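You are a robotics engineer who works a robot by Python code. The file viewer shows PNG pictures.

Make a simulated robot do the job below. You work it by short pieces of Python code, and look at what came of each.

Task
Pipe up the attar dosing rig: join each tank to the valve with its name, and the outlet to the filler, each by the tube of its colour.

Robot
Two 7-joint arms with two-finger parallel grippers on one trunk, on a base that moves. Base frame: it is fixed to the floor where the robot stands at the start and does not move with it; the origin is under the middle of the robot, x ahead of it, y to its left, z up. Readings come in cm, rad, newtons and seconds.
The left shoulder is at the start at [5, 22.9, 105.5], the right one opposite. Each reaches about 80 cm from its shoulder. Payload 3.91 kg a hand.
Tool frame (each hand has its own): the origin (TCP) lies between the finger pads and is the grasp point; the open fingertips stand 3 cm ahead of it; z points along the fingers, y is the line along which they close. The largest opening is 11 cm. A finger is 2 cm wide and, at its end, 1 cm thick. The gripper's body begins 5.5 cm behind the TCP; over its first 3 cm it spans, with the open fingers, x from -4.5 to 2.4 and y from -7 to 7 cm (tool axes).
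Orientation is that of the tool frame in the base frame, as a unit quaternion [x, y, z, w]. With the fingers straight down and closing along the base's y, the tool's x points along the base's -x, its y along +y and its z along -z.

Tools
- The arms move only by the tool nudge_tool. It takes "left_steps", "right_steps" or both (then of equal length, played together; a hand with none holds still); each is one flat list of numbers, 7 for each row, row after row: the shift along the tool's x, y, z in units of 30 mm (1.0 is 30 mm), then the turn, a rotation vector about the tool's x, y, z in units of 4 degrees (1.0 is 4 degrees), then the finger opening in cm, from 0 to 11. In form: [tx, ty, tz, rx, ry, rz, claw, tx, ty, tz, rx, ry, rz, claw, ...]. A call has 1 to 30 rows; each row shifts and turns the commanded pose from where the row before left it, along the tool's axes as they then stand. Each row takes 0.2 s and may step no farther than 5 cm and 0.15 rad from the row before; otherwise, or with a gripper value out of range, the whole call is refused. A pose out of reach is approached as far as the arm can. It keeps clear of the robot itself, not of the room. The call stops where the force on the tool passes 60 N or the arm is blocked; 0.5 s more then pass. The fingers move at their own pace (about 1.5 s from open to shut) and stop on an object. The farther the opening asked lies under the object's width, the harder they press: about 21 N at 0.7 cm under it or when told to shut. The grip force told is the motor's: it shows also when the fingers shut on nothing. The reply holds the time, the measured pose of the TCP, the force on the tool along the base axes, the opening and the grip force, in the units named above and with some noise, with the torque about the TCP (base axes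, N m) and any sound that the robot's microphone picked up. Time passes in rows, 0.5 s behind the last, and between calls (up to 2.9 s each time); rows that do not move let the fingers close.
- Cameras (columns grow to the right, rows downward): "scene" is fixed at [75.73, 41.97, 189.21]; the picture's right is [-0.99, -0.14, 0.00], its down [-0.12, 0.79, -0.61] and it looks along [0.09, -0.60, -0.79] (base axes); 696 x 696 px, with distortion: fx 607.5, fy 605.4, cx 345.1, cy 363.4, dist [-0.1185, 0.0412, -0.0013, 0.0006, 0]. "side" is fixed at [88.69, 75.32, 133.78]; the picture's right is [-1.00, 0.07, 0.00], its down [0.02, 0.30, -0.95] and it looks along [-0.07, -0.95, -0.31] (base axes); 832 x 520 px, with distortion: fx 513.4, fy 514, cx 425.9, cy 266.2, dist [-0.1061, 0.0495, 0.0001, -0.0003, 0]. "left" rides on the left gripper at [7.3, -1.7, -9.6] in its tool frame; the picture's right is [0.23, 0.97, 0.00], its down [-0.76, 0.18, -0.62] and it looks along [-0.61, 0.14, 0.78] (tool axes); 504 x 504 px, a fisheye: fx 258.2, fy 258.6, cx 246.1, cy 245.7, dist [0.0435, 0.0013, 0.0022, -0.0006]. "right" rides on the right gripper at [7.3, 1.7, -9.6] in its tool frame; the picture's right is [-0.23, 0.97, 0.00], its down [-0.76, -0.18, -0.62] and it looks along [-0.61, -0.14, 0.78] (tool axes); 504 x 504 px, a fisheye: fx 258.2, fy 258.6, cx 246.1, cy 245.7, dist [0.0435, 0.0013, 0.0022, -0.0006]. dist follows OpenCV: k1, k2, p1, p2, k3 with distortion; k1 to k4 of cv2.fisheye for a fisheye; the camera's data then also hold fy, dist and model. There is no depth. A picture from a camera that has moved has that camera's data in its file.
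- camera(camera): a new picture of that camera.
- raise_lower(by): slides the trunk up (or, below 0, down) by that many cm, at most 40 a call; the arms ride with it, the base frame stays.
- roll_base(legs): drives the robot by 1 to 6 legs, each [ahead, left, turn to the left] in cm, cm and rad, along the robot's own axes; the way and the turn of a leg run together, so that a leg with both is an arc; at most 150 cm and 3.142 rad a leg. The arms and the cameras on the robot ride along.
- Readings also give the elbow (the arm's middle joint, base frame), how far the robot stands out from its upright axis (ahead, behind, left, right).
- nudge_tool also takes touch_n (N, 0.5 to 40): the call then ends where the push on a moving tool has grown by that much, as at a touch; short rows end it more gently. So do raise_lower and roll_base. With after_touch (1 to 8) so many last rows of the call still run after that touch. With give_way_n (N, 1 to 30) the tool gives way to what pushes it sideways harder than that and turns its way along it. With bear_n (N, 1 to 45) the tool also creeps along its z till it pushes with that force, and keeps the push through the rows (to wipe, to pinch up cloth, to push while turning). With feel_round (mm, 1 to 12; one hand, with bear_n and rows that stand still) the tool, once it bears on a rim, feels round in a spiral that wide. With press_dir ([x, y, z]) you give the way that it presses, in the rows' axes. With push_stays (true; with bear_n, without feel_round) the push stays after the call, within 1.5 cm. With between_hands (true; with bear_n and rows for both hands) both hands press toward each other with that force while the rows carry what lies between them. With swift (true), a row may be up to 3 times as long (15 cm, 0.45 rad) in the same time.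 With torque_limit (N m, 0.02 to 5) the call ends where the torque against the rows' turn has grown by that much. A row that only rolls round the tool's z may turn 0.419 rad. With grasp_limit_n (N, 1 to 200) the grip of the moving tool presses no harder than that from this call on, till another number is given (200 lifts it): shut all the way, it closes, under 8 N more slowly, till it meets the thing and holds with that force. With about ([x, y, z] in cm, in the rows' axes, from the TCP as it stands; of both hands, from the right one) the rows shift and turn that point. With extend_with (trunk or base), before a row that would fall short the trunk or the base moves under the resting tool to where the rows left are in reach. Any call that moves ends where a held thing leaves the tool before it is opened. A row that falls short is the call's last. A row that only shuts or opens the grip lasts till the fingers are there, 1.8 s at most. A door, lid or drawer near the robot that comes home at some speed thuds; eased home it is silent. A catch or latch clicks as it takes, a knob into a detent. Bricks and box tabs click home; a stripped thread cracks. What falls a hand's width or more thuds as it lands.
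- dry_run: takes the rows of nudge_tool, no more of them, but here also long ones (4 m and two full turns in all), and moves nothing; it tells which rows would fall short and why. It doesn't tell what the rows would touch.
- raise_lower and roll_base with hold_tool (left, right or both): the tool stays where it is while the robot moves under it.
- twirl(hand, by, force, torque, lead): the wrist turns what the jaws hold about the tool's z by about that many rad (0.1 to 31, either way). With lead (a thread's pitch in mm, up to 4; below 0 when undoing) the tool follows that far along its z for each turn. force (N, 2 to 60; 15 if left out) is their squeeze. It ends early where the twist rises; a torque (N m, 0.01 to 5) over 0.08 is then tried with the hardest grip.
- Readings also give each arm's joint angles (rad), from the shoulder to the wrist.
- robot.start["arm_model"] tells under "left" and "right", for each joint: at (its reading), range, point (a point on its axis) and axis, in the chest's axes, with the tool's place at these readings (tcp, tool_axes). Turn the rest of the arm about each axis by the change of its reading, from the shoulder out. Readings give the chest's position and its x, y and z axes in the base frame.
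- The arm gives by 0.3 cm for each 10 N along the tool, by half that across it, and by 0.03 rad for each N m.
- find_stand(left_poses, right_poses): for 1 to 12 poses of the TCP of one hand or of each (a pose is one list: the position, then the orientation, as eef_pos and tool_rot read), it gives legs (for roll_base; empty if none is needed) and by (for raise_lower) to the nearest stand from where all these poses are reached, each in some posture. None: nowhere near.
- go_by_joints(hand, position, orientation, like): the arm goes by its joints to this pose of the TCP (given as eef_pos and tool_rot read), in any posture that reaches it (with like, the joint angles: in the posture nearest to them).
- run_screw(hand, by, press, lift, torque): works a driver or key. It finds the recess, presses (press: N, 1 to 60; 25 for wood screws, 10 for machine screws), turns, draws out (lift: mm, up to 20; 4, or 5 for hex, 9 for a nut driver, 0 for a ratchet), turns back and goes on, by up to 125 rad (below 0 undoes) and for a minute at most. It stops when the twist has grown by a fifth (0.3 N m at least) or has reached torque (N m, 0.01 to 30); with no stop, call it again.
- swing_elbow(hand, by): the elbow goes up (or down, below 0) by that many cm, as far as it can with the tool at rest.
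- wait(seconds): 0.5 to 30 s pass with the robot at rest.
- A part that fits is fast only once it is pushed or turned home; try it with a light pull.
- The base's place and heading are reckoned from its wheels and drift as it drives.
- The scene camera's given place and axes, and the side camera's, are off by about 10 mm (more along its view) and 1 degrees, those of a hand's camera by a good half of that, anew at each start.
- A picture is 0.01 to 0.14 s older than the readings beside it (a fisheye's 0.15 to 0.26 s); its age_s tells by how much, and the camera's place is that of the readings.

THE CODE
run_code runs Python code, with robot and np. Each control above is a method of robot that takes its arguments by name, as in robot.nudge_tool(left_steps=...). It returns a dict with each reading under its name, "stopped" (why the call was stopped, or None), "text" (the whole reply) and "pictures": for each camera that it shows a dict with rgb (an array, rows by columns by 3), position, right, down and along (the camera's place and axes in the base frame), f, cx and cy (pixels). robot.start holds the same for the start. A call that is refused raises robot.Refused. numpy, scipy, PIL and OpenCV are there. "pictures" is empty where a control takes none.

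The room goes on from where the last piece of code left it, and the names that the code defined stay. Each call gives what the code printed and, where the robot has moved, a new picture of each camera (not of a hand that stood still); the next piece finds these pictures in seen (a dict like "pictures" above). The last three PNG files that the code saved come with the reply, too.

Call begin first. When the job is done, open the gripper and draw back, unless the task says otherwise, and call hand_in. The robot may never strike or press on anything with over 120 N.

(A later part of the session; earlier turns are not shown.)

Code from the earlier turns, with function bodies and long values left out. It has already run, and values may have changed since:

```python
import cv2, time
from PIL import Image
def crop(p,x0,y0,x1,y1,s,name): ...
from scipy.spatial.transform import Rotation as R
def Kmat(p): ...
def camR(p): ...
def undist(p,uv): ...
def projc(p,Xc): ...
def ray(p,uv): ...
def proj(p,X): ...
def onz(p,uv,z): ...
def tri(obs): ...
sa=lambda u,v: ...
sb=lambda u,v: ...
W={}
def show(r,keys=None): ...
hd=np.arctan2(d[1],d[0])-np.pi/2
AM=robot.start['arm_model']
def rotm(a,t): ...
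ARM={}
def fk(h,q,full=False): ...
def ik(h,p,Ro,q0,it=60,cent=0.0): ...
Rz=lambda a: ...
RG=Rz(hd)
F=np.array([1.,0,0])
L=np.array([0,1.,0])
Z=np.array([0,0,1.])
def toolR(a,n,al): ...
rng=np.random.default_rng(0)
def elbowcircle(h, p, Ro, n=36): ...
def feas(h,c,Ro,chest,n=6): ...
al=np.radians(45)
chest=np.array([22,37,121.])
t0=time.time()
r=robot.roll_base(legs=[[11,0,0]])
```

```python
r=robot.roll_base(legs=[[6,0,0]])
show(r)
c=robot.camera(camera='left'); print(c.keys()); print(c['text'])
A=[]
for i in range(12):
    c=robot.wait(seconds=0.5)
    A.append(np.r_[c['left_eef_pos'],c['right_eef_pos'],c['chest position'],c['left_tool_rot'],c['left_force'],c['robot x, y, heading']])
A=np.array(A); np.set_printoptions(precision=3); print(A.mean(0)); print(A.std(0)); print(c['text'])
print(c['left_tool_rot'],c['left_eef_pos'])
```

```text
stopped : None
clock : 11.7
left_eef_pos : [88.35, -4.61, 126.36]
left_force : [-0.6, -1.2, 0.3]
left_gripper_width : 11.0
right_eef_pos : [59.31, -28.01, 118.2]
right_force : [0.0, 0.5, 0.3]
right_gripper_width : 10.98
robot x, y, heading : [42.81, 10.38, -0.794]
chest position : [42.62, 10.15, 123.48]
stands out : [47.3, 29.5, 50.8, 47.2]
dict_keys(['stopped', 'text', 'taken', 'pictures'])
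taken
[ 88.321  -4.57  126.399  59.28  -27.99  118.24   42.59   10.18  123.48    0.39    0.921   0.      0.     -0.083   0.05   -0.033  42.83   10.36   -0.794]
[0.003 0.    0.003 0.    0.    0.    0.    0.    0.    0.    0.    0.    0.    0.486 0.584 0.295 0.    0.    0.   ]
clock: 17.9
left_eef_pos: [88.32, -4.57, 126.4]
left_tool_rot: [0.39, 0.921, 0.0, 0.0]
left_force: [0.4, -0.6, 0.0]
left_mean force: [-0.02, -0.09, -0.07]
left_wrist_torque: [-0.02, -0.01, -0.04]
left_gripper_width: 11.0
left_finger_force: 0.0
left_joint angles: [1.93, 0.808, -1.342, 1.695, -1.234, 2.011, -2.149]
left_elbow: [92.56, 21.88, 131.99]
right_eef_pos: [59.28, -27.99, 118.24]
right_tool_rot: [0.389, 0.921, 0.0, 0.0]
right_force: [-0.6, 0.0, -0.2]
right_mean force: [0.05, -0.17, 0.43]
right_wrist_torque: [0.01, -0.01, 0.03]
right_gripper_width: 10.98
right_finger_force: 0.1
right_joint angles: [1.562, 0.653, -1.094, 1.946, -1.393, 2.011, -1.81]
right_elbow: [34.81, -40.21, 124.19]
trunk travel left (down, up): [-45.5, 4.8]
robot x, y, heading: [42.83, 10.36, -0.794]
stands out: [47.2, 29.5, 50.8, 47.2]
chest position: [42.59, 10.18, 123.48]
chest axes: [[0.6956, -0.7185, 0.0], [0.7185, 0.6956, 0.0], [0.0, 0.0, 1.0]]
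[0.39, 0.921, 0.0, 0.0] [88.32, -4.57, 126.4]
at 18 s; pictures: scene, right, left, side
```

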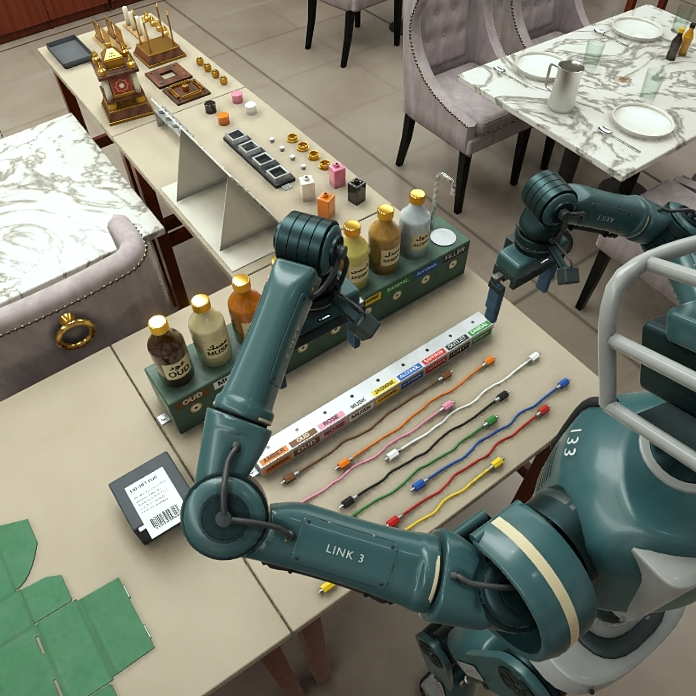

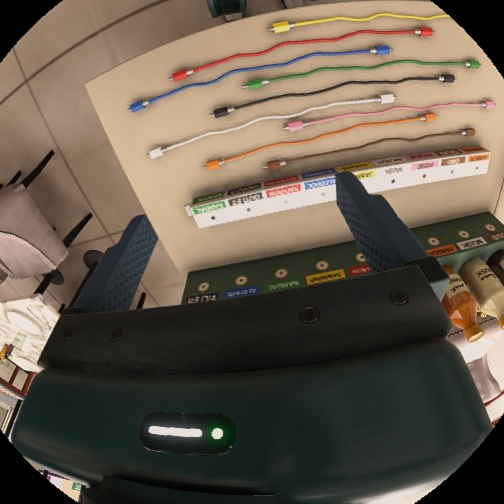

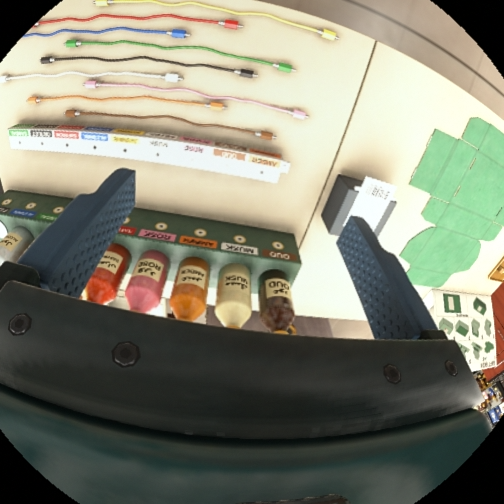

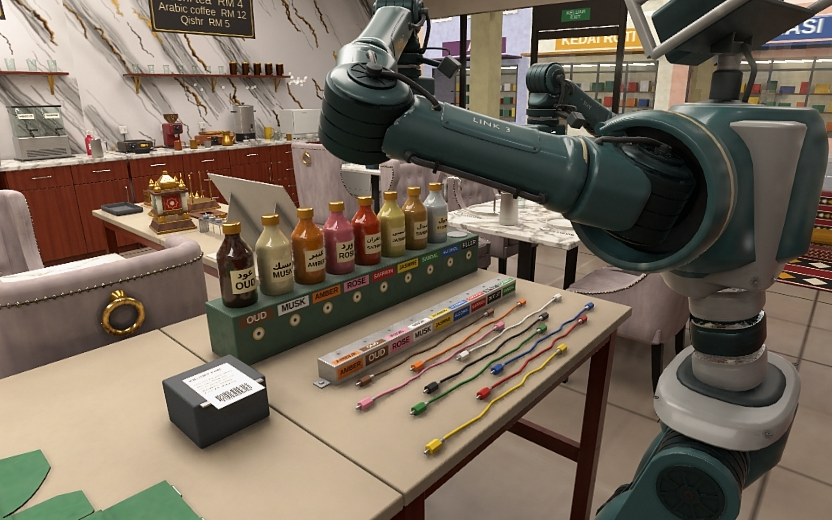

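```python
HS=['left','right']
ST={}
def upd(r):
    for h in HS:
        ST[h]=dict(p=np.array(r[h+'_eef_pos'])@RG,R=RG.T@R.from_quat(r[h+'_tool_rot']).as_matrix(),q=np.array(r[h+'_joint angles']),w=r[h+'_gripper_width'],
                   f=np.array(r.get(h+'_mean force',r[h+'_force']))@RG,tq=np.array(r[h+'_wrist_torque'])@RG,ff=r[h+'_finger_force'],el=np.array(r[h+'_elbow'])@RG)
    ST['chest']=np.array(r['chest position'])@RG; ST['cR']=RG.T@np.array(r['chest axes']).T
    return r
def still(t=0.5): return upd(robot.wait(seconds=t))
def tobase(p,Rm): return (RG@np.array(p)).tolist(), R.from_matrix(RG@Rm).as_quat().tolist()
def ikw(h,p,Rm,q0=None,cent=0.3):
    return ik(h,ST['cR'].T@(np.array(p)-ST['chest']),ST['cR'].T@Rm,ST[h]['q'] if q0 is None else q0,it=60,cent=cent)
def byjoints(h,p,Rm,like):
    pos,qu=tobase(p,Rm); r=robot.go_by_joints(hand=h,position=pos,orientation=qu,like=[float(x) for x in like]); upd(r); 
    if r['stopped']: print('STOPPED',r['stopped'])
    return r
def pr(h):
    s=ST[h]; print(h,'p',s['p'].round(2),'z',s['R'][:,2].round(2),'x',s['R'][:,0].round(2),'w',s['w'],'ff',s['ff'],'F',s['f'].round(1),'q',s['q'].round(2),'el',s['el'].round(0))
GR={'left':11.,'right':11.}
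def mkrows(p0,R0,wps,g0,step=2.5,ang=0.11):
    rows=[];p=np.array(p0,float);Rm=R0.copy();g=g0
    for wp in wps:
        p1=np.array(wp[0],float);R1=wp[1]; g=wp[2] if len(wp)>2 and wp[2] is not None else g
        rv=R.from_matrix(Rm.T@R1).as_rotvec()
        n=max(1,int(np.ceil(max(np.linalg.norm(p1-p)/step,np.linalg.norm(rv)/ang))))
        dp=(p1-p)/n; dR=R.from_rotvec(rv/n).as_matrix()
        for i in range(n):
            rows.append(list(Rm.T@dp/3.0)+list(np.degrees(rv/n)/4.0)+[g]); Rm=Rm@dR
        p=p1
    return rows,g
def flat(rows): return [float(x) for r_ in rows for x in r_]
def move(h,wps,step=2.5,ang=0.11,settle=True,**kw):
    rows,g=mkrows(ST[h]['p'],ST[h]['R'],wps,GR[h],step,ang)
    r=None
    for i in range(0,len(rows),30):
        r=robot.nudge_tool(**{h+'_steps':flat(rows[i:i+30])},**kw); upd(r); GR[h]=rows[min(i+29,len(rows)-1)][6]
        if r['stopped']: print('STOPPED',h,r['stopped']); break
    if settle: still()
    return r
def dry(h,wps):
    rows,g=mkrows(ST[h]['p'],ST[h]['R'],wps,GR[h],6,0.25)
    r=robot.dry_run(**{h+'_steps':flat(rows[:30])}); return r['text']
still()
Rv=toolR(-Z,-F,al); Rt=toolR(F,Z,al)
for h,l in [('left',58),('right',16)]:
    q,e,mg=ikw(h,[68,l,105],Rv,[0.6,0.8,-1.0,1.9,0.4,-1.1,0.9],cent=0); print(q,e,mg)
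    r=byjoints(h,[68,l,105],Rv,q); still(); pr(h)
print(r['text'][:300])
```

```text
[ 0.744  0.882 -0.847  2.32   0.502 -1.558  1.062] 9.106851790944191e-05 0.19320092154841406
left p [ 68.12  57.97 104.99] z [ 0.71 -0.   -0.71] x [-0.71 -0.   -0.71] w 11.0 ff 0.0 F [-0.2 -0.3 -0.3] q [ 0.71  0.87 -0.81  2.32  0.49 -1.56  1.04] el [ 42.  84. 108.]
[ 0.725  0.954 -0.823  2.33   0.534 -1.507  1.059] 2.1841892488933018e-07 0.18369320677377
right p [ 67.97  15.97 104.95] z [ 0.71  0.   -0.7 ] x [-0.7   0.   -0.71] w 10.98 ff 0.1 F [-0.1 -0.1  0.1] q [ 0.69  0.93 -0.78  2.33  0.52 -1.53  1.03] el [ 41. -10. 109.]
clock: 28.9
left_eef_pos: [88.89, -8.83, 104.89]
left_tool_rot: [0.362, 0.849, -0.153, 0.352]
left_force: [-0.4, -0.5, -0.1]
left_wrist_torque: [-0.03, -0.01, 0.01]
left_gripper_width: 11.0
left_finger_force: 0.2
left_joint angles: [0.723, 0.874, -0.819, 2.32, 0.499, -1.559, 1.045]
left_elbow: [88.9
at 29 s; pictures: scene, right, left, side
```

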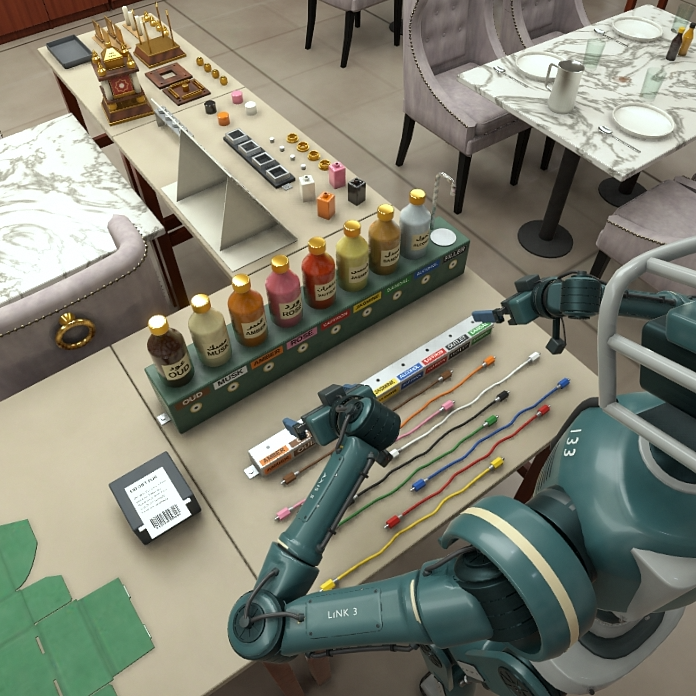

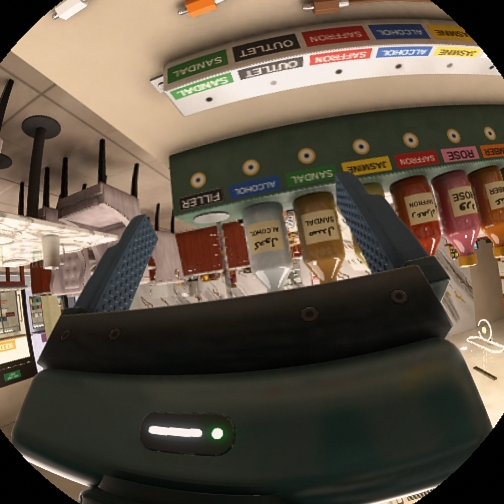

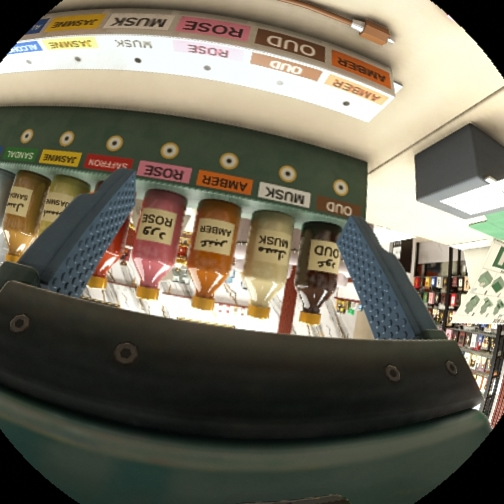

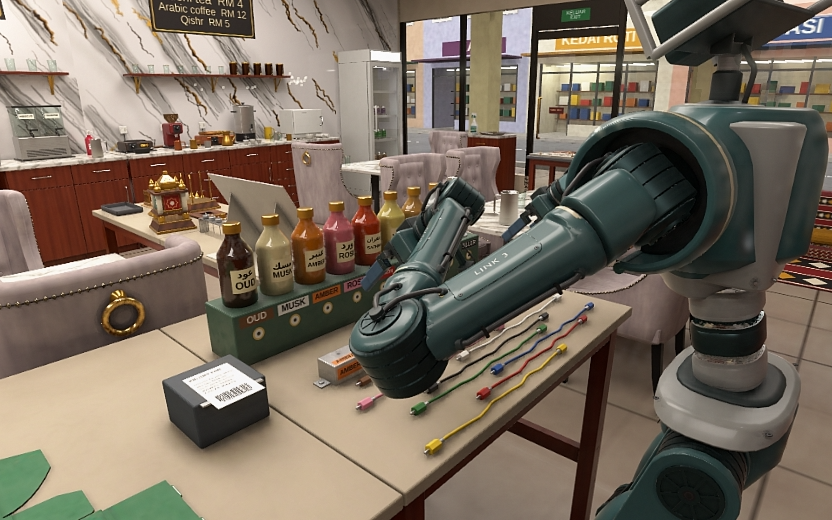

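```python
VIEWS=[]
def snap(h,tag='',keep=True,wait=True):
    if wait: still()
    c=robot.camera(camera=h)['pictures'][h]
    v=dict(h=h,p=ST[h]['p'].copy(),R=ST[h]['R'].copy(),rgb=c['rgb'].copy(),raw={k:c[k] for k in c if k!='rgb'},tag=tag,w=ST[h]['w'])
    if keep: VIEWS.append(v)
    return v
EXT={}
for h in HS:
    v=snap(h,'v0'); raw=v['raw']
    t=v['R'].T@(np.array(raw['position'])@RG-v['p']); Rc=v['R'].T@RG.T@camR(raw)
    print(h,t,Rc.T)
    EXT[h]=dict(t=t,R=Rc,intr={k:raw[k] for k in ['f','fy','cx','cy','dist','model']})
def cam(v,ext=None):
    e=(ext or EXT)[v['h']]; Rc=v['R']@e['R']
    return dict(e['intr'],position=v['p']+v['R']@e['t'],right=Rc[:,0],down=Rc[:,1],along=Rc[:,2],rgb=v['rgb'])
Ry=lambda a:R.from_euler('y',a).as_matrix()
Rx=lambda a:R.from_euler('x',a).as_matrix()
D=np.radians
for h,sg,l0 in [('left',1,58),('right',-1,16)]:
    for p,Rm in [([76,l0,98],Rv),([84,l0+4*sg,100],Ry(D(15))@Rv),([80,l0-13*sg,99],Rz(D(-20*sg))@Ry(D(10))@Rv),([78,l0-5*sg,101],Rz(D(20*sg))@Ry(D(25))@Rv)]:
        move(h,[(p,Rm)]); snap(h,'valveview'); pr(h)
    move(h,[([74,l0,104],Rv)])
```

```text
left [ 6.997 -1.562 -9.55 ] [[ 0.229  0.974 -0.001]
 [-0.762  0.178 -0.623]
 [-0.606  0.143  0.782]]
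right [ 7.161  1.747 -9.532] [[-0.225  0.974  0.004]
 [-0.763 -0.174 -0.622]
 [-0.606 -0.143  0.783]]
left p [76.14 57.99 98.18] z [ 0.71  0.01 -0.71] x [-0.71 -0.   -0.71] w 11.0 ff 0.0 F [-0.2 -0.1  0. ] q [ 0.71  0.74 -0.89  1.95  0.38 -1.31  0.94] el [ 43.  81. 106.]
left p [ 83.85  62.11 100.07] z [ 0.5  -0.   -0.87] x [-0.87 -0.   -0.5 ] w 11.0 ff 0.2 F [ 0.1  0.2 -0.3] q [ 0.97  0.61 -0.84  1.48  0.75 -1.4   0.59] el [ 49.  77. 110.]
left p [80.12 45.05 98.7 ] z [ 0.54 -0.2  -0.82] x [-0.77  0.28 -0.58] w 11.0 ff 0.0 F [-0.3 -0.1  0.3] q [ 0.94  0.4  -0.98  1.61  0.64 -1.33  0.58] el [ 51.  72. 107.]
left p [ 78.06  52.91 101.29] z [ 0.32  0.13 -0.94] x [-0.88 -0.32 -0.34] w 11.0 ff 0.1 F [ 0.1 -0.   0.2] q [ 1.    0.38 -0.87  1.56  0.65 -1.83  1.1 ] el [ 53.  71. 109.]
right p [76.12 16.03 97.83] z [ 0.71 -0.   -0.7 ] x [-0.7   0.   -0.71] w 10.98 ff 0.0 F [-0.1 -0.2  0.1] q [ 0.69  0.79 -0.88  1.96  0.4  -1.27  0.94] el [ 43.  -6. 107.]
right p [ 83.95  12.13 100.11] z [ 0.49 -0.   -0.87] x [-0.87 -0.   -0.49] w 10.98 ff 0.0 F [ 0.4 -0.1 -0.4] q [ 0.98  0.65 -0.85  1.47  0.78 -1.39  0.58] el [ 49.  -3. 110.]
right p [79.94 28.89 99.26] z [ 0.54  0.2  -0.82] x [-0.77 -0.28 -0.58] w 10.98 ff 0.0 F [ 0.   0.2 -0.1] q [ 0.94  0.46 -0.97  1.64  0.67 -1.33  0.58] el [ 51.   3. 108.]
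right p [ 78.1   21.16 100.66] z [ 0.32 -0.12 -0.94] x [-0.88  0.32 -0.34] w 10.98 ff 0.0 F [-0.   0.1  0.2] q [ 0.98  0.44 -0.87  1.58  0.68 -1.8   1.1 ] el [ 52.   3. 109.]
at 56 s; pictures: scene, right, left, side
```

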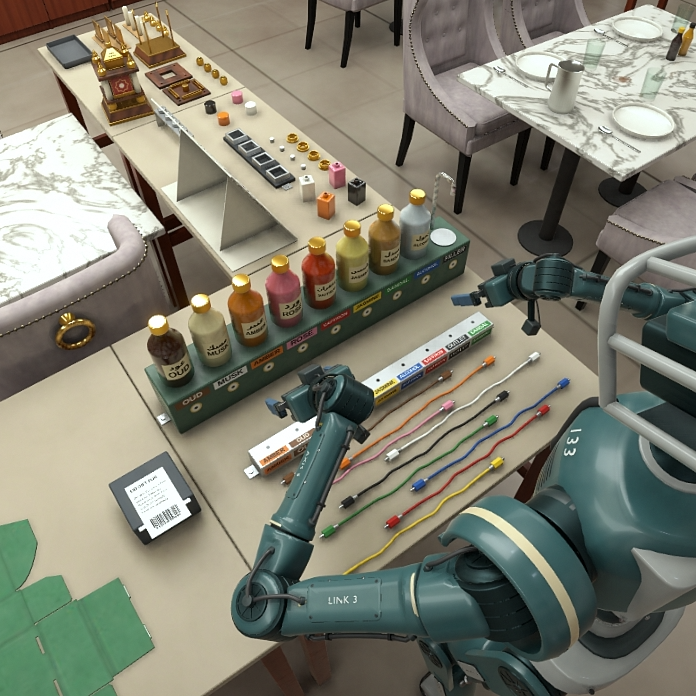

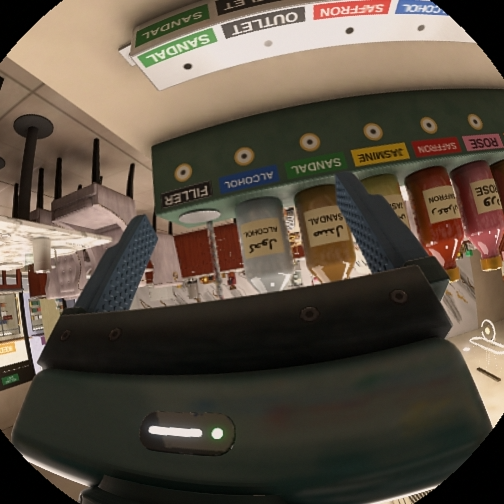

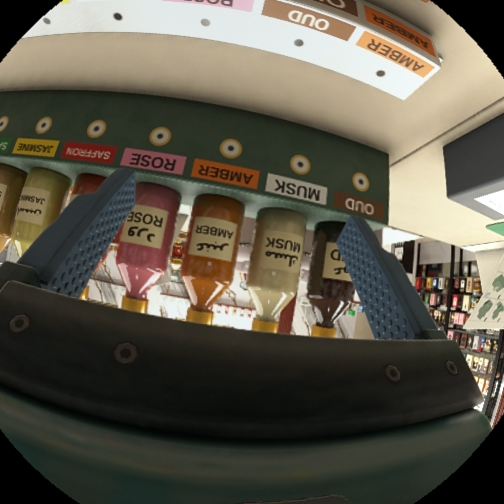

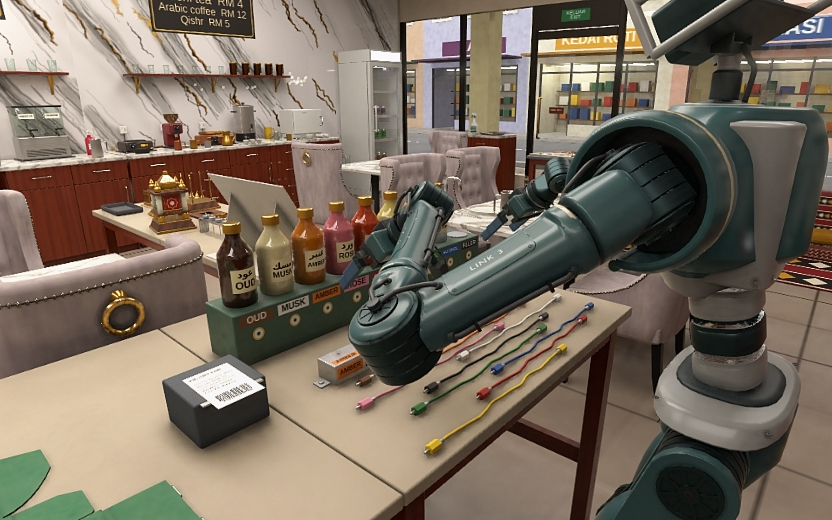

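```python
for v in VIEWS:
    raw=v['raw']; t=v['R'].T@(np.array(raw['position'])@RG-v['p']); Rc=v['R'].T@RG.T@camR(raw)
    print(v['h'],t,R.from_matrix(EXT[v['h']]['R'].T@Rc).as_rotvec())
for i in range(3):
    c=robot.camera(camera='left')['pictures']['left']; print(c['position'],c['along'])
for i in range(3):
    r=robot.wait(seconds=0.5); print(r['left_eef_pos'],r['left_joint angles'],r['chest position'])
for i in range(3):
    r=robot.nudge_tool(left_steps=[0,0,0,0,0,0,11]); print(r['left_eef_pos'],r['left_joint angles'],r['chest position'], {k:v['position'] for k,v in r['pictures'].items()})
still()
Rs=Rv@Rz(D(90))
for h,sg,l0 in [('left',1,58),('right',-1,16)]:
    for s2 in [1,-1]:
        print(h,s2,ikw(h,[74,l0,106],Rv@Rz(D(90*s2))))
```

```text
left [ 6.997 -1.562 -9.55 ] [0. 0. 0.]
right [ 7.161  1.747 -9.532] [0. 0. 0.]
left [ 7.309 -1.56  -9.651] [ 0.    -0.003  0.001]
left [ 7.294 -1.646 -9.502] [-0.002 -0.002  0.002]
left [ 7.268 -1.482 -9.636] [ 0.001 -0.004  0.001]
left [ 7.441 -1.627 -9.554] [ 0.001 -0.002  0.001]
right [ 7.153  1.633 -9.747] [0.    0.003 0.002]
right [ 7.174  1.66  -9.642] [-0.002 -0.002  0.006]
right [ 7.133  1.529 -9.363] [-0.001  0.002  0.006]
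right [ 7.243  1.617 -9.665] [0.    0.002 0.005]
[ 83.74  -5.36 105.59] [ 0.783 -0.609 -0.124]
[ 83.74  -5.36 105.59] [ 0.783 -0.609 -0.124]
[ 83.74  -5.36 105.59] [ 0.783 -0.609 -0.124]
[93.06, -12.89, 103.82] [0.791, 0.799, -0.855, 2.094, 0.501, -1.449, 0.963] [42.59, 10.19, 123.57]
[93.06, -12.88, 103.82] [0.791, 0.799, -0.855, 2.094, 0.501, -1.449, 0.963] [42.59, 10.19, 123.57]
[93.06, -12.88, 103.82] [0.791, 0.799, -0.855, 2.094, 0.501, -1.449, 0.963] [42.59, 10.19, 123.57]
[93.06, -12.88, 103.82] [0.791, 0.799, -0.855, 2.094, 0.501, -1.449, 0.963] [42.59, 10.19, 123.57] {}
[93.06, -12.88, 103.82] [0.791, 0.799, -0.855, 2.094, 0.501, -1.449, 0.963] [42.59, 10.19, 123.57] {}
[93.06, -12.88, 103.82] [0.791, 0.799, -0.855, 2.094, 0.501, -1.449, 0.963] [42.59, 10.19, 123.57] {}
left 1 (array([ 1.199,  0.92 , -1.28 ,  2.101,  0.656, -1.345, -0.389]), np.float64(1.8028152242920342e-12), np.float64(0.41266426396461275))
left -1 (array([ 0.587,  0.528, -0.485,  2.1  ,  0.355, -1.648,  2.217]), np.float64(4.165134739638547e-12), np.float64(0.3590076945944978))
right 1 (array([ 0.571,  0.587, -0.459,  2.11 ,  0.4  , -1.62 ,  2.218]), np.float64(4.505210168799029e-12), np.float64(0.3869116127134882))
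right -1 (array([ 1.159,  0.971, -1.233,  2.11 ,  0.666, -1.321, -0.427]), np.float64(1.967717088919979e-12), np.float64(0.40336389976716136))
at 59 s; pictures: scene, side
```

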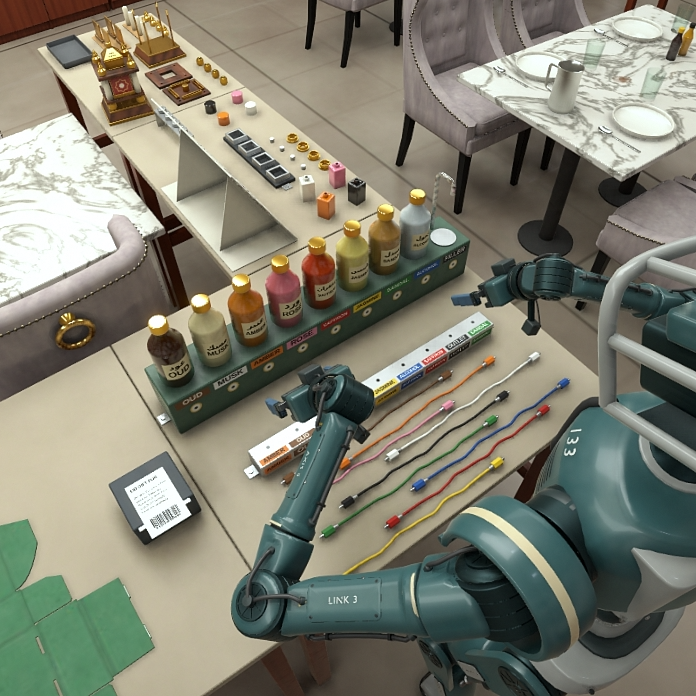

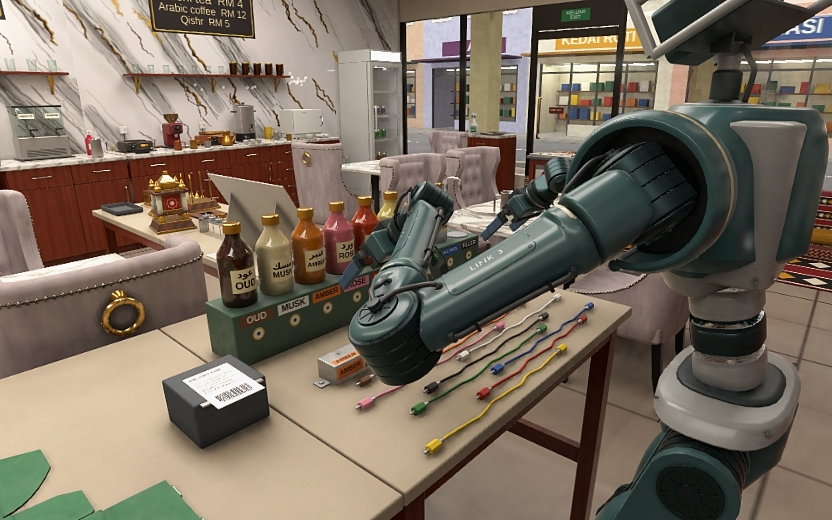

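```python
NOM={}
for h in HS:
    vs=[v for v in VIEWS if v['h']==h]
    ts=[v['R'].T@(np.array(v['raw']['position'])@RG-v['p']) for v in vs]
    Rs_=R.from_matrix([v['R'].T@RG.T@camR(v['raw']) for v in vs]).mean().as_matrix()
    NOM[h]=dict(t=np.array([7.3,-1.7 if h=='left' else 1.7,-9.6]),R=Rs_); EXT[h]['t']=NOM[h]['t'].copy(); EXT[h]['R']=Rs_.copy()
CMD={h:(ST[h]['p'].copy(),ST[h]['R'].copy()) for h in HS}
def move(h,wps,step=2.5,ang=0.11,settle=True,**kw):
    rows,g=mkrows(CMD[h][0],CMD[h][1],wps,GR[h],step,ang)
    r=None
    for i in range(0,len(rows),30):
        r=robot.nudge_tool(**{h+'_steps':flat(rows[i:i+30])},**kw); upd(r); GR[h]=rows[min(i+29,len(rows)-1)][6]
        if r['stopped']: print('STOPPED',h,r['stopped']); break
    if settle: still()
    CMD[h]=(np.array(wps[-1][0],float),wps[-1][1].copy())
    if r['stopped'] or np.linalg.norm(CMD[h][0]-ST[h]['p'])>0.8:
        print('resync',h,ST[h]['p']-CMD[h][0]); CMD[h]=(ST[h]['p'].copy(),ST[h]['R'].copy())
    return r
def snap(h,tag='',keep=True,wait=True):
    if wait: still()
    c=robot.camera(camera=h)['pictures'][h]
    raw={k:c[k] for k in c if k!='rgb'}
    Rc=RG.T@camR(raw)@NOM[h]['R'].T; pc=np.array(raw['position'])@RG-Rc@NOM[h]['t']
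    v=dict(h=h,p=ST[h]['p'].copy(),R=ST[h]['R'].copy(),pc=pc,Rc=Rc,rgb=c['rgb'].copy(),raw=raw,tag=tag,w=ST[h]['w'],q=ST[h]['q'].copy(),chest=ST['chest'].copy(),cR=ST['cR'].copy(),cmd=(CMD[h][0].copy(),CMD[h][1].copy()))
    if keep: VIEWS.append(v)
    return v
def cmpv(v):
    pf,Rf=fk(v['h'],v['q']); pf=v['chest']+v['cR']@pf; Rf=v['cR']@Rf
    rv=lambda A:R.from_matrix(A@v['cmd'][1].T).as_rotvec()*1000
    print(v['h'],'tcp',(v['p']-v['cmd'][0]).round(2),'cam',(v['pc']-v['cmd'][0]).round(2),'fk',(pf-v['cmd'][0]).round(2),'chest',v['chest'].round(2),'| rot',rv(v['R']).round(0),rv(v['Rc']).round(0),rv(Rf).round(0))
for h,sg,l0 in [('left',1,58),('right',-1,16)]:
    seq=[([78,l0,103],Rv@Rz(D(45*sg))),([80,l0-4*sg,101],Rv@Rz(D(90*sg))),([80,l0-4*sg,100],Rv@Rz(D(135*sg))),([82,l0+2*sg,98],Rt),([76,l0-10*sg,98],Rt),([84,l0-12*sg,96],Ry(D(-10))@Rt),([70,l0,100],Ry(D(-20))@Rt),([70,l0-3*sg,96],Rz(D(35*sg))@Rt)]
    for p,Rm in seq:
        move(h,[(p,Rm)]); v=snap(h,'cal'); cmpv(v); print('    q',ST[h]['q'].round(2),ST[h]['el'].round(0))
```

```text
left tcp [ 0.24 -0.26  0.11] cam [ 0.2  -0.16  0.12] fk [ 0.13 -0.13  0.06] chest [ 22.18  37.76 123.57] | rot [-1.  4.  1.] [-1.  3.  0.] [1. 4. 1.]
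    q [ 0.98  0.79 -1.06  1.92  0.56 -1.32  0.22] [ 47.  81. 112.]
left tcp [ 0.03 -0.08  0.03] cam [ 0.06 -0.09  0.15] fk [-0.   -0.06  0.11] chest [ 22.13  37.75 123.66] | rot [-1.  4. -6.] [-4.  3. -5.] [-3.  3. -6.]
    q [ 1.14  0.7  -1.31  1.8   0.55 -1.24 -0.42] [ 50.  79. 114.]
left tcp [ 0.05 -0.11 -0.01] cam [ 0.05 -0.03  0.07] fk [ 0.05 -0.12  0.03] chest [ 22.13  37.75 123.66] | rot [0. 3. 0.] [-2.  4. -0.] [-2.  2. -0.]
    q [ 1.28  0.7  -1.52  1.78  0.58 -1.17 -1.08] [ 51.  79. 117.]
left tcp [ 0.14 -0.3   0.09] cam [-0.07 -0.11  0.07] fk [-0.04 -0.14  0.09] chest [ 22.13  37.75 123.66] | rot [-0.  5.  0.] [-2.  2.  1.] [-1.  2. -2.]
    q [ 1.4   0.81 -1.73  1.7   0.64 -0.93 -1.86] [ 50.  82. 120.]
left tcp [ 0.05 -0.16  0.11] cam [-0.   -0.12 -0.02] fk [ 0.02 -0.22  0.03] chest [ 22.1   37.6  123.41] | rot [-1.  2. -1.] [ 2.  2. -3.] [0. 3. 0.]
    q [ 1.4   0.57 -1.75  1.86  0.54 -1.25 -1.59] [ 54.  76. 119.]
left tcp [-0.04 -0.14  0.  ] cam [-0.07 -0.1  -0.09] fk [-0.09 -0.2  -0.08] chest [ 22.1   37.6  123.41] | rot [ 2.  1. -6.] [-0.  2. -6.] [ 2.  2. -6.]
    q [ 1.32  0.42 -1.76  1.52  0.32 -1.07 -1.56] [ 55.  72. 116.]
left tcp [ 0.   -0.07  0.17] cam [-0.1   0.06  0.19] fk [-0.01  0.    0.23] chest [ 22.18  37.74 123.36] | rot [ 1. -2. -2.] [-2. -1. -2.] [ 1. -4. -3.]
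    q [ 1.3   0.98 -1.87  2.25 -0.09 -1.26 -1.38] [ 45.  85. 118.]
left tcp [ 0.06 -0.11  0.09] cam [-0.04 -0.06  0.01] fk [ 0.05 -0.03  0.09] chest [ 22.18  37.74 123.36] | rot [ 4.  6. -5.] [ 4.  4. -8.] [ 3.  4. -7.]
    q [ 1.2   0.59 -1.62  1.96  0.48 -1.79 -1.18] [ 52.  76. 114.]
right tcp [ 0.29 -0.04  0.22] cam [ 0.37 -0.06  0.15] fk [0.17 0.   0.17] chest [ 22.18  37.74 123.36] | rot [-1.  3.  4.] [-0.  2.  4.] [-2.  1.  4.]
    q [ 0.97  0.84 -1.04  1.93  0.59 -1.29  0.2 ] [ 46.  -7. 112.]
right tcp [ 0.09 -0.13  0.18] cam [ 0.2  -0.18  0.16] fk [ 0.07 -0.09  0.  ] chest [ 22.1   37.81 123.3 ] | rot [2. 1. 2.] [1. 1. 3.] [-0.  2. -1.]
    q [ 1.13  0.74 -1.29  1.81  0.56 -1.23 -0.44] [ 49.  -5. 114.]
right tcp [ 0.08 -0.1   0.1 ] cam [ 0.16 -0.04  0.09] fk [ 0.03  0.08 -0.  ] chest [ 22.1   37.81 123.3 ] | rot [-1. -1.  1.] [-1.  1.  2.] [-1. -0.  2.]
    q [ 1.26  0.76 -1.49  1.8   0.59 -1.15 -1.12] [ 50.  -5. 117.]
right tcp [ 0.22 -0.12  0.12] cam [ 0.31 -0.18  0.03] fk [ 0.09 -0.02 -0.07] chest [ 22.1   37.81 123.32] | rot [ 2. -1.  1.] [ 2. -2. -1.] [ 3. -1.  0.]
    q [ 1.4   0.86 -1.72  1.7   0.65 -0.9  -1.9 ] [ 49.  -7. 119.]
right tcp [ 0.12 -0.12  0.08] cam [ 0.26 -0.17  0.2 ] fk [0.07 0.04 0.14] chest [ 22.1   37.81 123.32] | rot [ 2. -1.  1.] [ 1. -1.  1.] [ 3. -2.  2.]
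    q [ 1.36  0.64 -1.7   1.89  0.52 -1.24 -1.63] [ 53.  -2. 118.]
right tcp [0.02 0.01 0.16] cam [ 0.12 -0.07  0.09] fk [0.   0.03 0.05] chest [ 22.16  37.81 123.47] | rot [-2.  4.  0.] [-2.  0.  3.] [-2.  2.  3.]
    q [ 1.3   0.47 -1.73  1.56  0.31 -1.06 -1.58] [ 55.   3. 116.]
right tcp [ 0.14 -0.13  0.17] cam [ 0.   -0.03  0.16] fk [ 0.1  -0.01  0.11] chest [ 22.16  37.81 123.47] | rot [-5. -1. -2.] [-6.  1. -1.] [-4. -3. -0.]
    q [ 1.22  1.05 -1.79  2.25 -0.11 -1.21 -1.43] [ 43. -11. 117.]
right tcp [-0.03 -0.04  0.06] cam [ 0.03 -0.06  0.02] fk [-0.05 -0.01  0.05] chest [ 22.16  37.81 123.52] | rot [-2.  0.  4.] [-0.  2.  6.] [-1.  0.  4.]
    q [ 1.18  0.65 -1.6   1.99  0.45 -1.77 -1.2 ] [ 51.  -2. 113.]
at 104 s; pictures: scene, right, left, side
```

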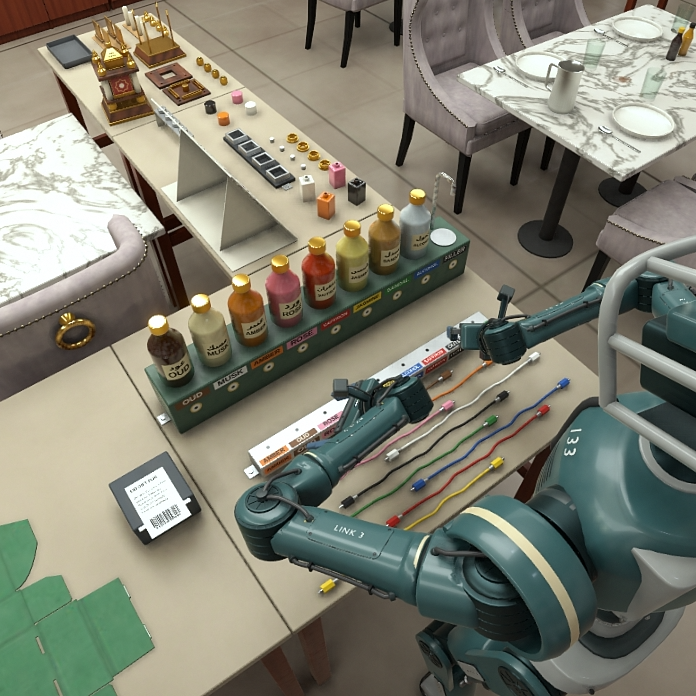

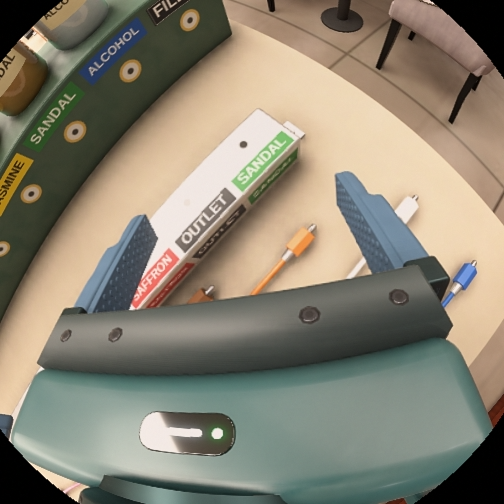

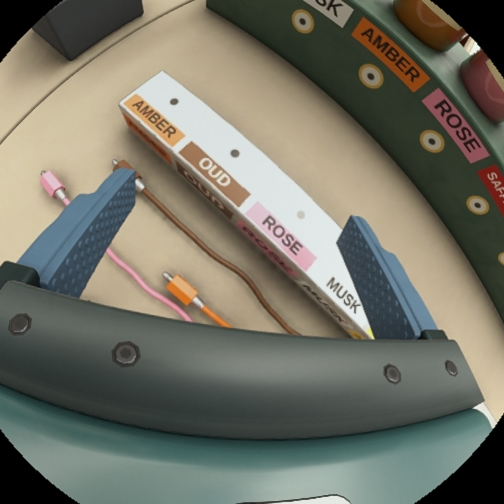

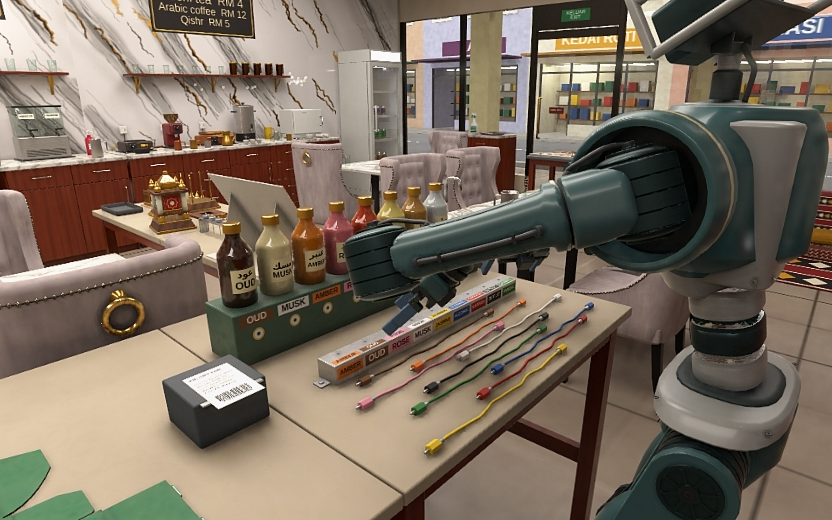

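```python
from scipy import ndimage as ndi
from PIL import ImageDraw
def fuse(v):
    ps=[v['p']];Rs=[v['R']]
    if 'pc' not in v:
        v['Rc']=RG.T@camR(v['raw'])@NOM[v['h']]['R'].T; v['pc']=np.array(v['raw']['position'])@RG-v['Rc']@NOM[v['h']]['t']
    ps.append(v['pc']);Rs.append(v['Rc'])
    if 'q' in v:
        pf,Rf=fk(v['h'],v['q']); ch=v['chest'].copy(); ch[:2]=CH0
        ps.append(ch+v['cR']@pf); Rs.append(v['cR']@Rf)
    v['P']=np.mean(ps,0); v['RR']=R.from_matrix(Rs).mean().as_matrix(); return v
CH0=np.array([22.14,37.73])
for v in VIEWS: fuse(v)
def cam(v,ext=None):
    e=(ext or EXT)[v['h']]; Rc=v['RR']@e['R']
    return dict(e['intr'],position=v['P']+v['RR']@e['t'],right=Rc[:,0],down=Rc[:,1],along=Rc[:,2],rgb=v['rgb'])
def rect(c,X0,e1,e2,half,res,half2=None):
    half2=half2 or half
    a=np.arange(-half,half+1e-6,res); b=np.arange(-half2,half2+1e-6,res); A,B=np.meshgrid(a,b)
    X=np.array(X0)+A[...,None]*e1+B[...,None]*e2
    uv=proj(c,X.reshape(-1,3)).reshape(A.shape+(2,)).astype(np.float32)
    return cv2.remap(c['rgb'],uv[...,0],uv[...,1],cv2.INTER_CUBIC),X,uv
TN=['OUD','MUSK','AMBER','ROSE','SAFFRON','JASMINE','SANDAL','ALCOHOL','FILLER']
VN=['AMBER','OUD','ROSE','MUSK','JASMINE','ALCOHOL','SAFFRON','OUTLET','SANDAL']
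TP=np.array([[92.2,70.3-8.37*i,91.3] for i in range(9)]); VP=np.array([[77.2,62.8-6.515*i,89.5] for i in range(9)])
def visible(v,uv):
    u,w=uv
    if np.hypot(u-252,w-252)>275 or u<8 or u>496 or w<8: return False
    if v['h']=='left':
        poly=np.array([[0,255],[60,205],[120,162],[142,165],[140,215],[95,295],[360,330],[330,235],[350,208],[375,222],[440,322],[504,340],[504,504],[0,504]])
    else:
        poly=np.array([[0,340],[68,302],[110,240],[140,208],[163,230],[140,298],[362,268],[330,205],[330,168],[355,165],[400,210],[450,255],[460,330],[504,360],[504,504],[0,504]])
    return cv2.pointPolygonTest(poly.astype(np.float32),(float(u),float(w)),True)<-6
def montage(ims,nc,name,labels=None):
    hh=max(i.shape[0] for i in ims); ww=max(i.shape[1] for i in ims); nr=(len(ims)+nc-1)//nc
    M=np.zeros((nr*(hh+2),nc*(ww+2),3),np.uint8)
    for k,i in enumerate(ims):
        y=(k//nc)*(hh+2);x=(k%nc)*(ww+2); M[y:y+i.shape[0],x:x+i.shape[1]]=i
        if labels: cv2.putText(M,labels[k],(x+2,y+11),0,0.38,(255,0,255),1)
    Image.fromarray(M).save(name)
ims=[];lb=[]
for k,v in enumerate(VIEWS):
    c=cam(v)
    for i in range(9):
        if visible(v,proj(c,TP[i])[0]) and np.linalg.norm(TP[i]-c['position'])<36:
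            ims.append(rect(c,TP[i],-L,-Z,2.4,0.08)[0]); lb.append(f'{k}T{i}')
montage(ims,16,'a.png',lb)
ims=[];lb=[]
for k,v in enumerate(VIEWS):
    c=cam(v)
    for i in range(9):
        if visible(v,proj(c,VP[i])[0]) and np.linalg.norm(VP[i]-c['position'])<30:
            ims.append(rect(c,VP[i],-L,-F,2.4,0.08)[0]); lb.append(f'{k}V{i}')
montage(ims,16,'b.png',lb)
```

```text
at 104 s; pictures: a.png, b.png
```

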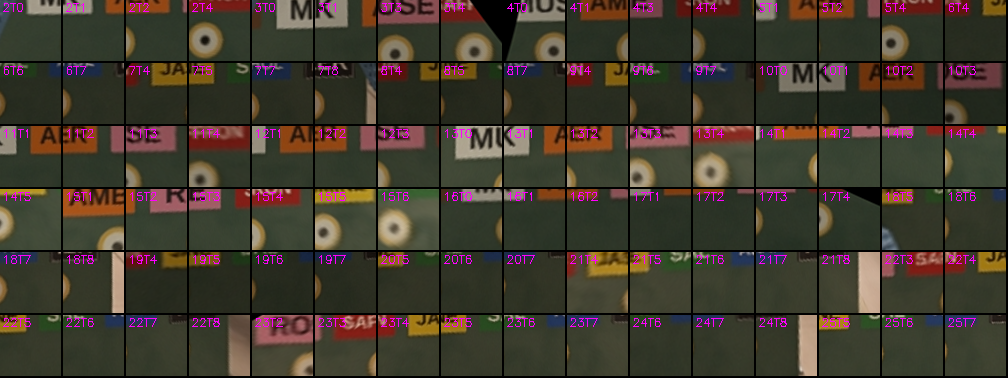

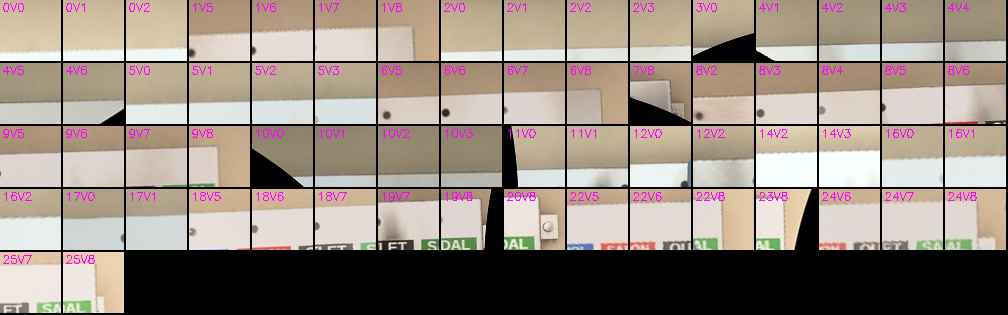

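```python
c0,c1,c17,c25=[cam(VIEWS[i]) for i in (0,1,17,25)]
a,e=tri([(c0,(170,150)),(c17,(432,141))]); print('rose',a,e)
b,e=tri([(c1,(198,180)),(c25,(190,20))]); print('filler',b,e)
TP=np.array([a+(b-a)*(i-3)/5 for i in range(9)])
a,e=tri([(c0,(346,103)),(c17,(174,101))]); print('vamber',a,e)
b,e=tri([(c1,(208,99)),(c25,(243,144))]); print('vsandal',b,e)
VP=np.array([a+(b-a)*i/8 for i in range(9)])
def detect(c,X0,kind,half=1.9,res=0.05):
    im,X,uv=rect(c,X0,-L,-Z if kind=='T' else -F,half,res)
    g=im.astype(float).mean(2)
    if kind=='T':
        m=im[...,0].astype(float); th=(np.percentile(m,25)+np.percentile(m,93))/2
        lab,n=ndi.label(ndi.binary_fill_holes(m>th))
        best=None
        for j in range(1,n+1):
            mm=lab==j; ar=mm.sum()*res*res; cy,cx=ndi.center_of_mass(mm)
            if 2.0<ar<5.5 and not(mm[0].any() or mm[-1].any() or mm[:,0].any() or mm[:,-1].any()): best=(cx,cy,ar)
        if best is None: return None,im
        cx,cy,ar=best
    else:
        dog=ndi.gaussian_filter(g,0.5/res)-ndi.gaussian_filter(g,0.15/res)
        yy,xx=np.mgrid[:g.shape[0],:g.shape[1]]; c_=(g.shape[0]-1)/2
        dog[np.hypot(xx-c_,yy-c_)*res>0.85]=0
        cy,cx=np.unravel_index(dog.argmax(),dog.shape)
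        if dog.max()<7: return None,im
        for it in range(3):
            rr=np.hypot(xx-cx,yy-cy)*res; bg=np.median(g[(rr>0.5)&(rr<0.7)]); lo=g[rr<0.2].mean()
            w=np.clip((bg-g)/(bg-lo+1e-6)-0.25,0,0.6)*(rr<0.5)
            if w.sum()==0: return None,im
            cx=(w*xx).sum()/w.sum(); cy=(w*yy).sum()/w.sum()
    p=[ndi.map_coordinates(uv[...,j],[[cy],[cx]],order=1)[0] for j in range(2)]
    im=im.copy(); cv2.drawMarker(im,(int(round(cx)),int(round(cy))),(255,0,0),cv2.MARKER_CROSS,7,1)
    return np.array(p,float),im
def collect(show=True):
    OBS=[]
    for kind,PP,dm,nm in [('T',TP,36,'a.png'),('V',VP,28,'b.png')]:
        ims=[];lb=[]
        for k,v in enumerate(VIEWS):
            c=cam(v)
            for i in range(9):
                if visible(v,proj(c,PP[i])[0]) and np.linalg.norm(PP[i]-c['position'])<dm:
                    p,im=detect(c,PP[i],kind); ims.append(im); lb.append(f'{k}{kind}{i}')
                    if p is not None: OBS.append((k,i+(0 if kind=='T' else 9),p))
        if show: montage(ims,15,nm,lb)
    return OBS
OBS=collect(); print(len(OBS))
```

```text
rose [97.951 46.512 87.299] [np.float64(1.5599644268114812), np.float64(2.151627261671441)]
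filler [93.643  6.226 90.003] [np.float64(0.0668609684099552), np.float64(0.09370799204476962)]
vamber [75.965 67.513 87.943] [np.float64(6.549945570576757), np.float64(7.422961365151268)]
vsandal [78.097 13.192 87.703] [np.float64(1.7011567457134265), np.float64(2.040226723594741)]
56
at 104 s; pictures: a.png, b.png
```

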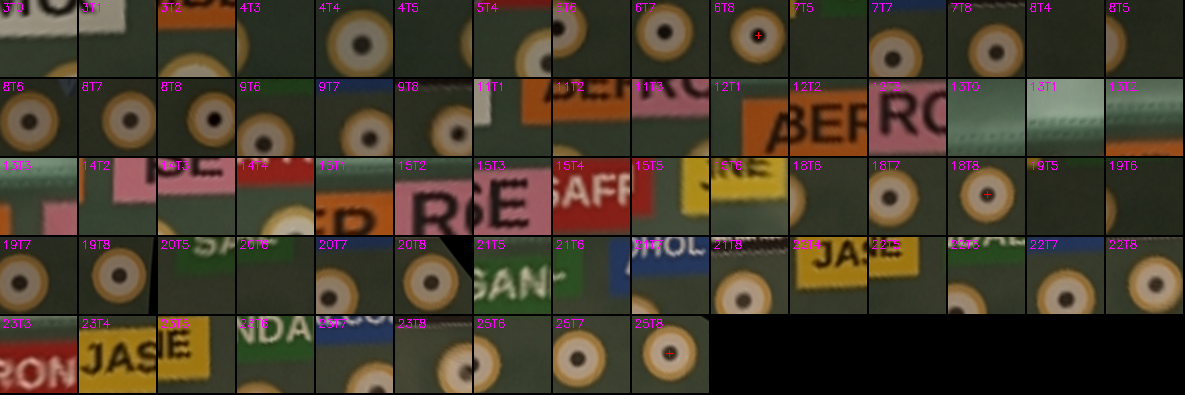

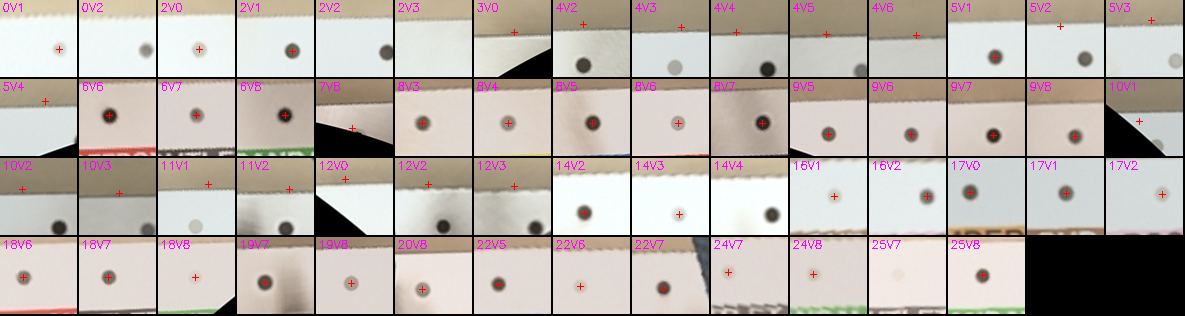

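```python
TP=np.array([[93.3-0.0*(8-i),6.2+8.35*(8-i),89.9] for i in range(9)]); VP=np.array([[78.0-0.13*(8-i),13.3+6.5*(8-i),87.8] for i in range(9)])
print(onz(c17,[(174,101),(235,153),(301,214)],87.8)); print(onz(c0,[(346,103),(138,60)],87.8))
def onplane(c,uv,X0,n):
    d=ray(c,uv); o=c['position']; return o+d*(((np.array(X0)-o)@n)/(d@n))[:,None]
print(onplane(c17,[(303,21),(371,76),(432,141),(478,204)],[92.8,0,0],F)); print(onplane(c0,[(340,187),(170,150)],[92.8,0,0],F))
print(onplane(c25,[(190,20),(130,70),(75,131)],[93.3,0,0],F)); print(onz(c25,[(243,144)],87.8))
```

```text
[[76.268 68.409 87.8  ]
 [76.468 60.688 87.8  ]
 [76.706 53.02  87.8  ]]
[[75.631 66.823 87.8  ]
 [76.142 45.353 87.8  ]]
[[92.8   67.071 90.522]
 [92.8   57.565 90.658]
 [92.8   48.252 90.818]
 [92.8   39.202 91.072]]
[[92.8   75.469 89.414]
 [92.8   47.482 89.7  ]]
[[93.3    6.379 90.247]
 [93.3   15.097 90.158]
 [93.3   23.913 89.873]]
[[78.024 13.402 87.8  ]]
at 104 s; pictures: none, as the robot has not moved
```

```python
TP=np.array([[93.5-0.27*(8-i),6.3+8.5*(8-i),90.0] for i in range(9)]); VP=np.array([[78.0-0.23*(8-i),13.4+6.7*(8-i),88.0] for i in range(9)])
ims=[]
for k in [2,3,4,5,11,13,14,15,17]:
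    c=cam(VIEWS[k]); im=rect(c,[92,55,91],-L,-Z,27,0.09,4)[0]; ims.append(im)
for k in [6,8,19,21,23]:
    c=cam(VIEWS[k]); im=rect(c,[93,25,91],-L,-Z,27,0.09,4)[0]; ims.append(im)
montage(ims,2,'a.png',[str(k) for k in [2,3,4,5,11,13,14,15,17,6,8,19,21,23]])
```

```text
at 104 s; pictures: a.png
```

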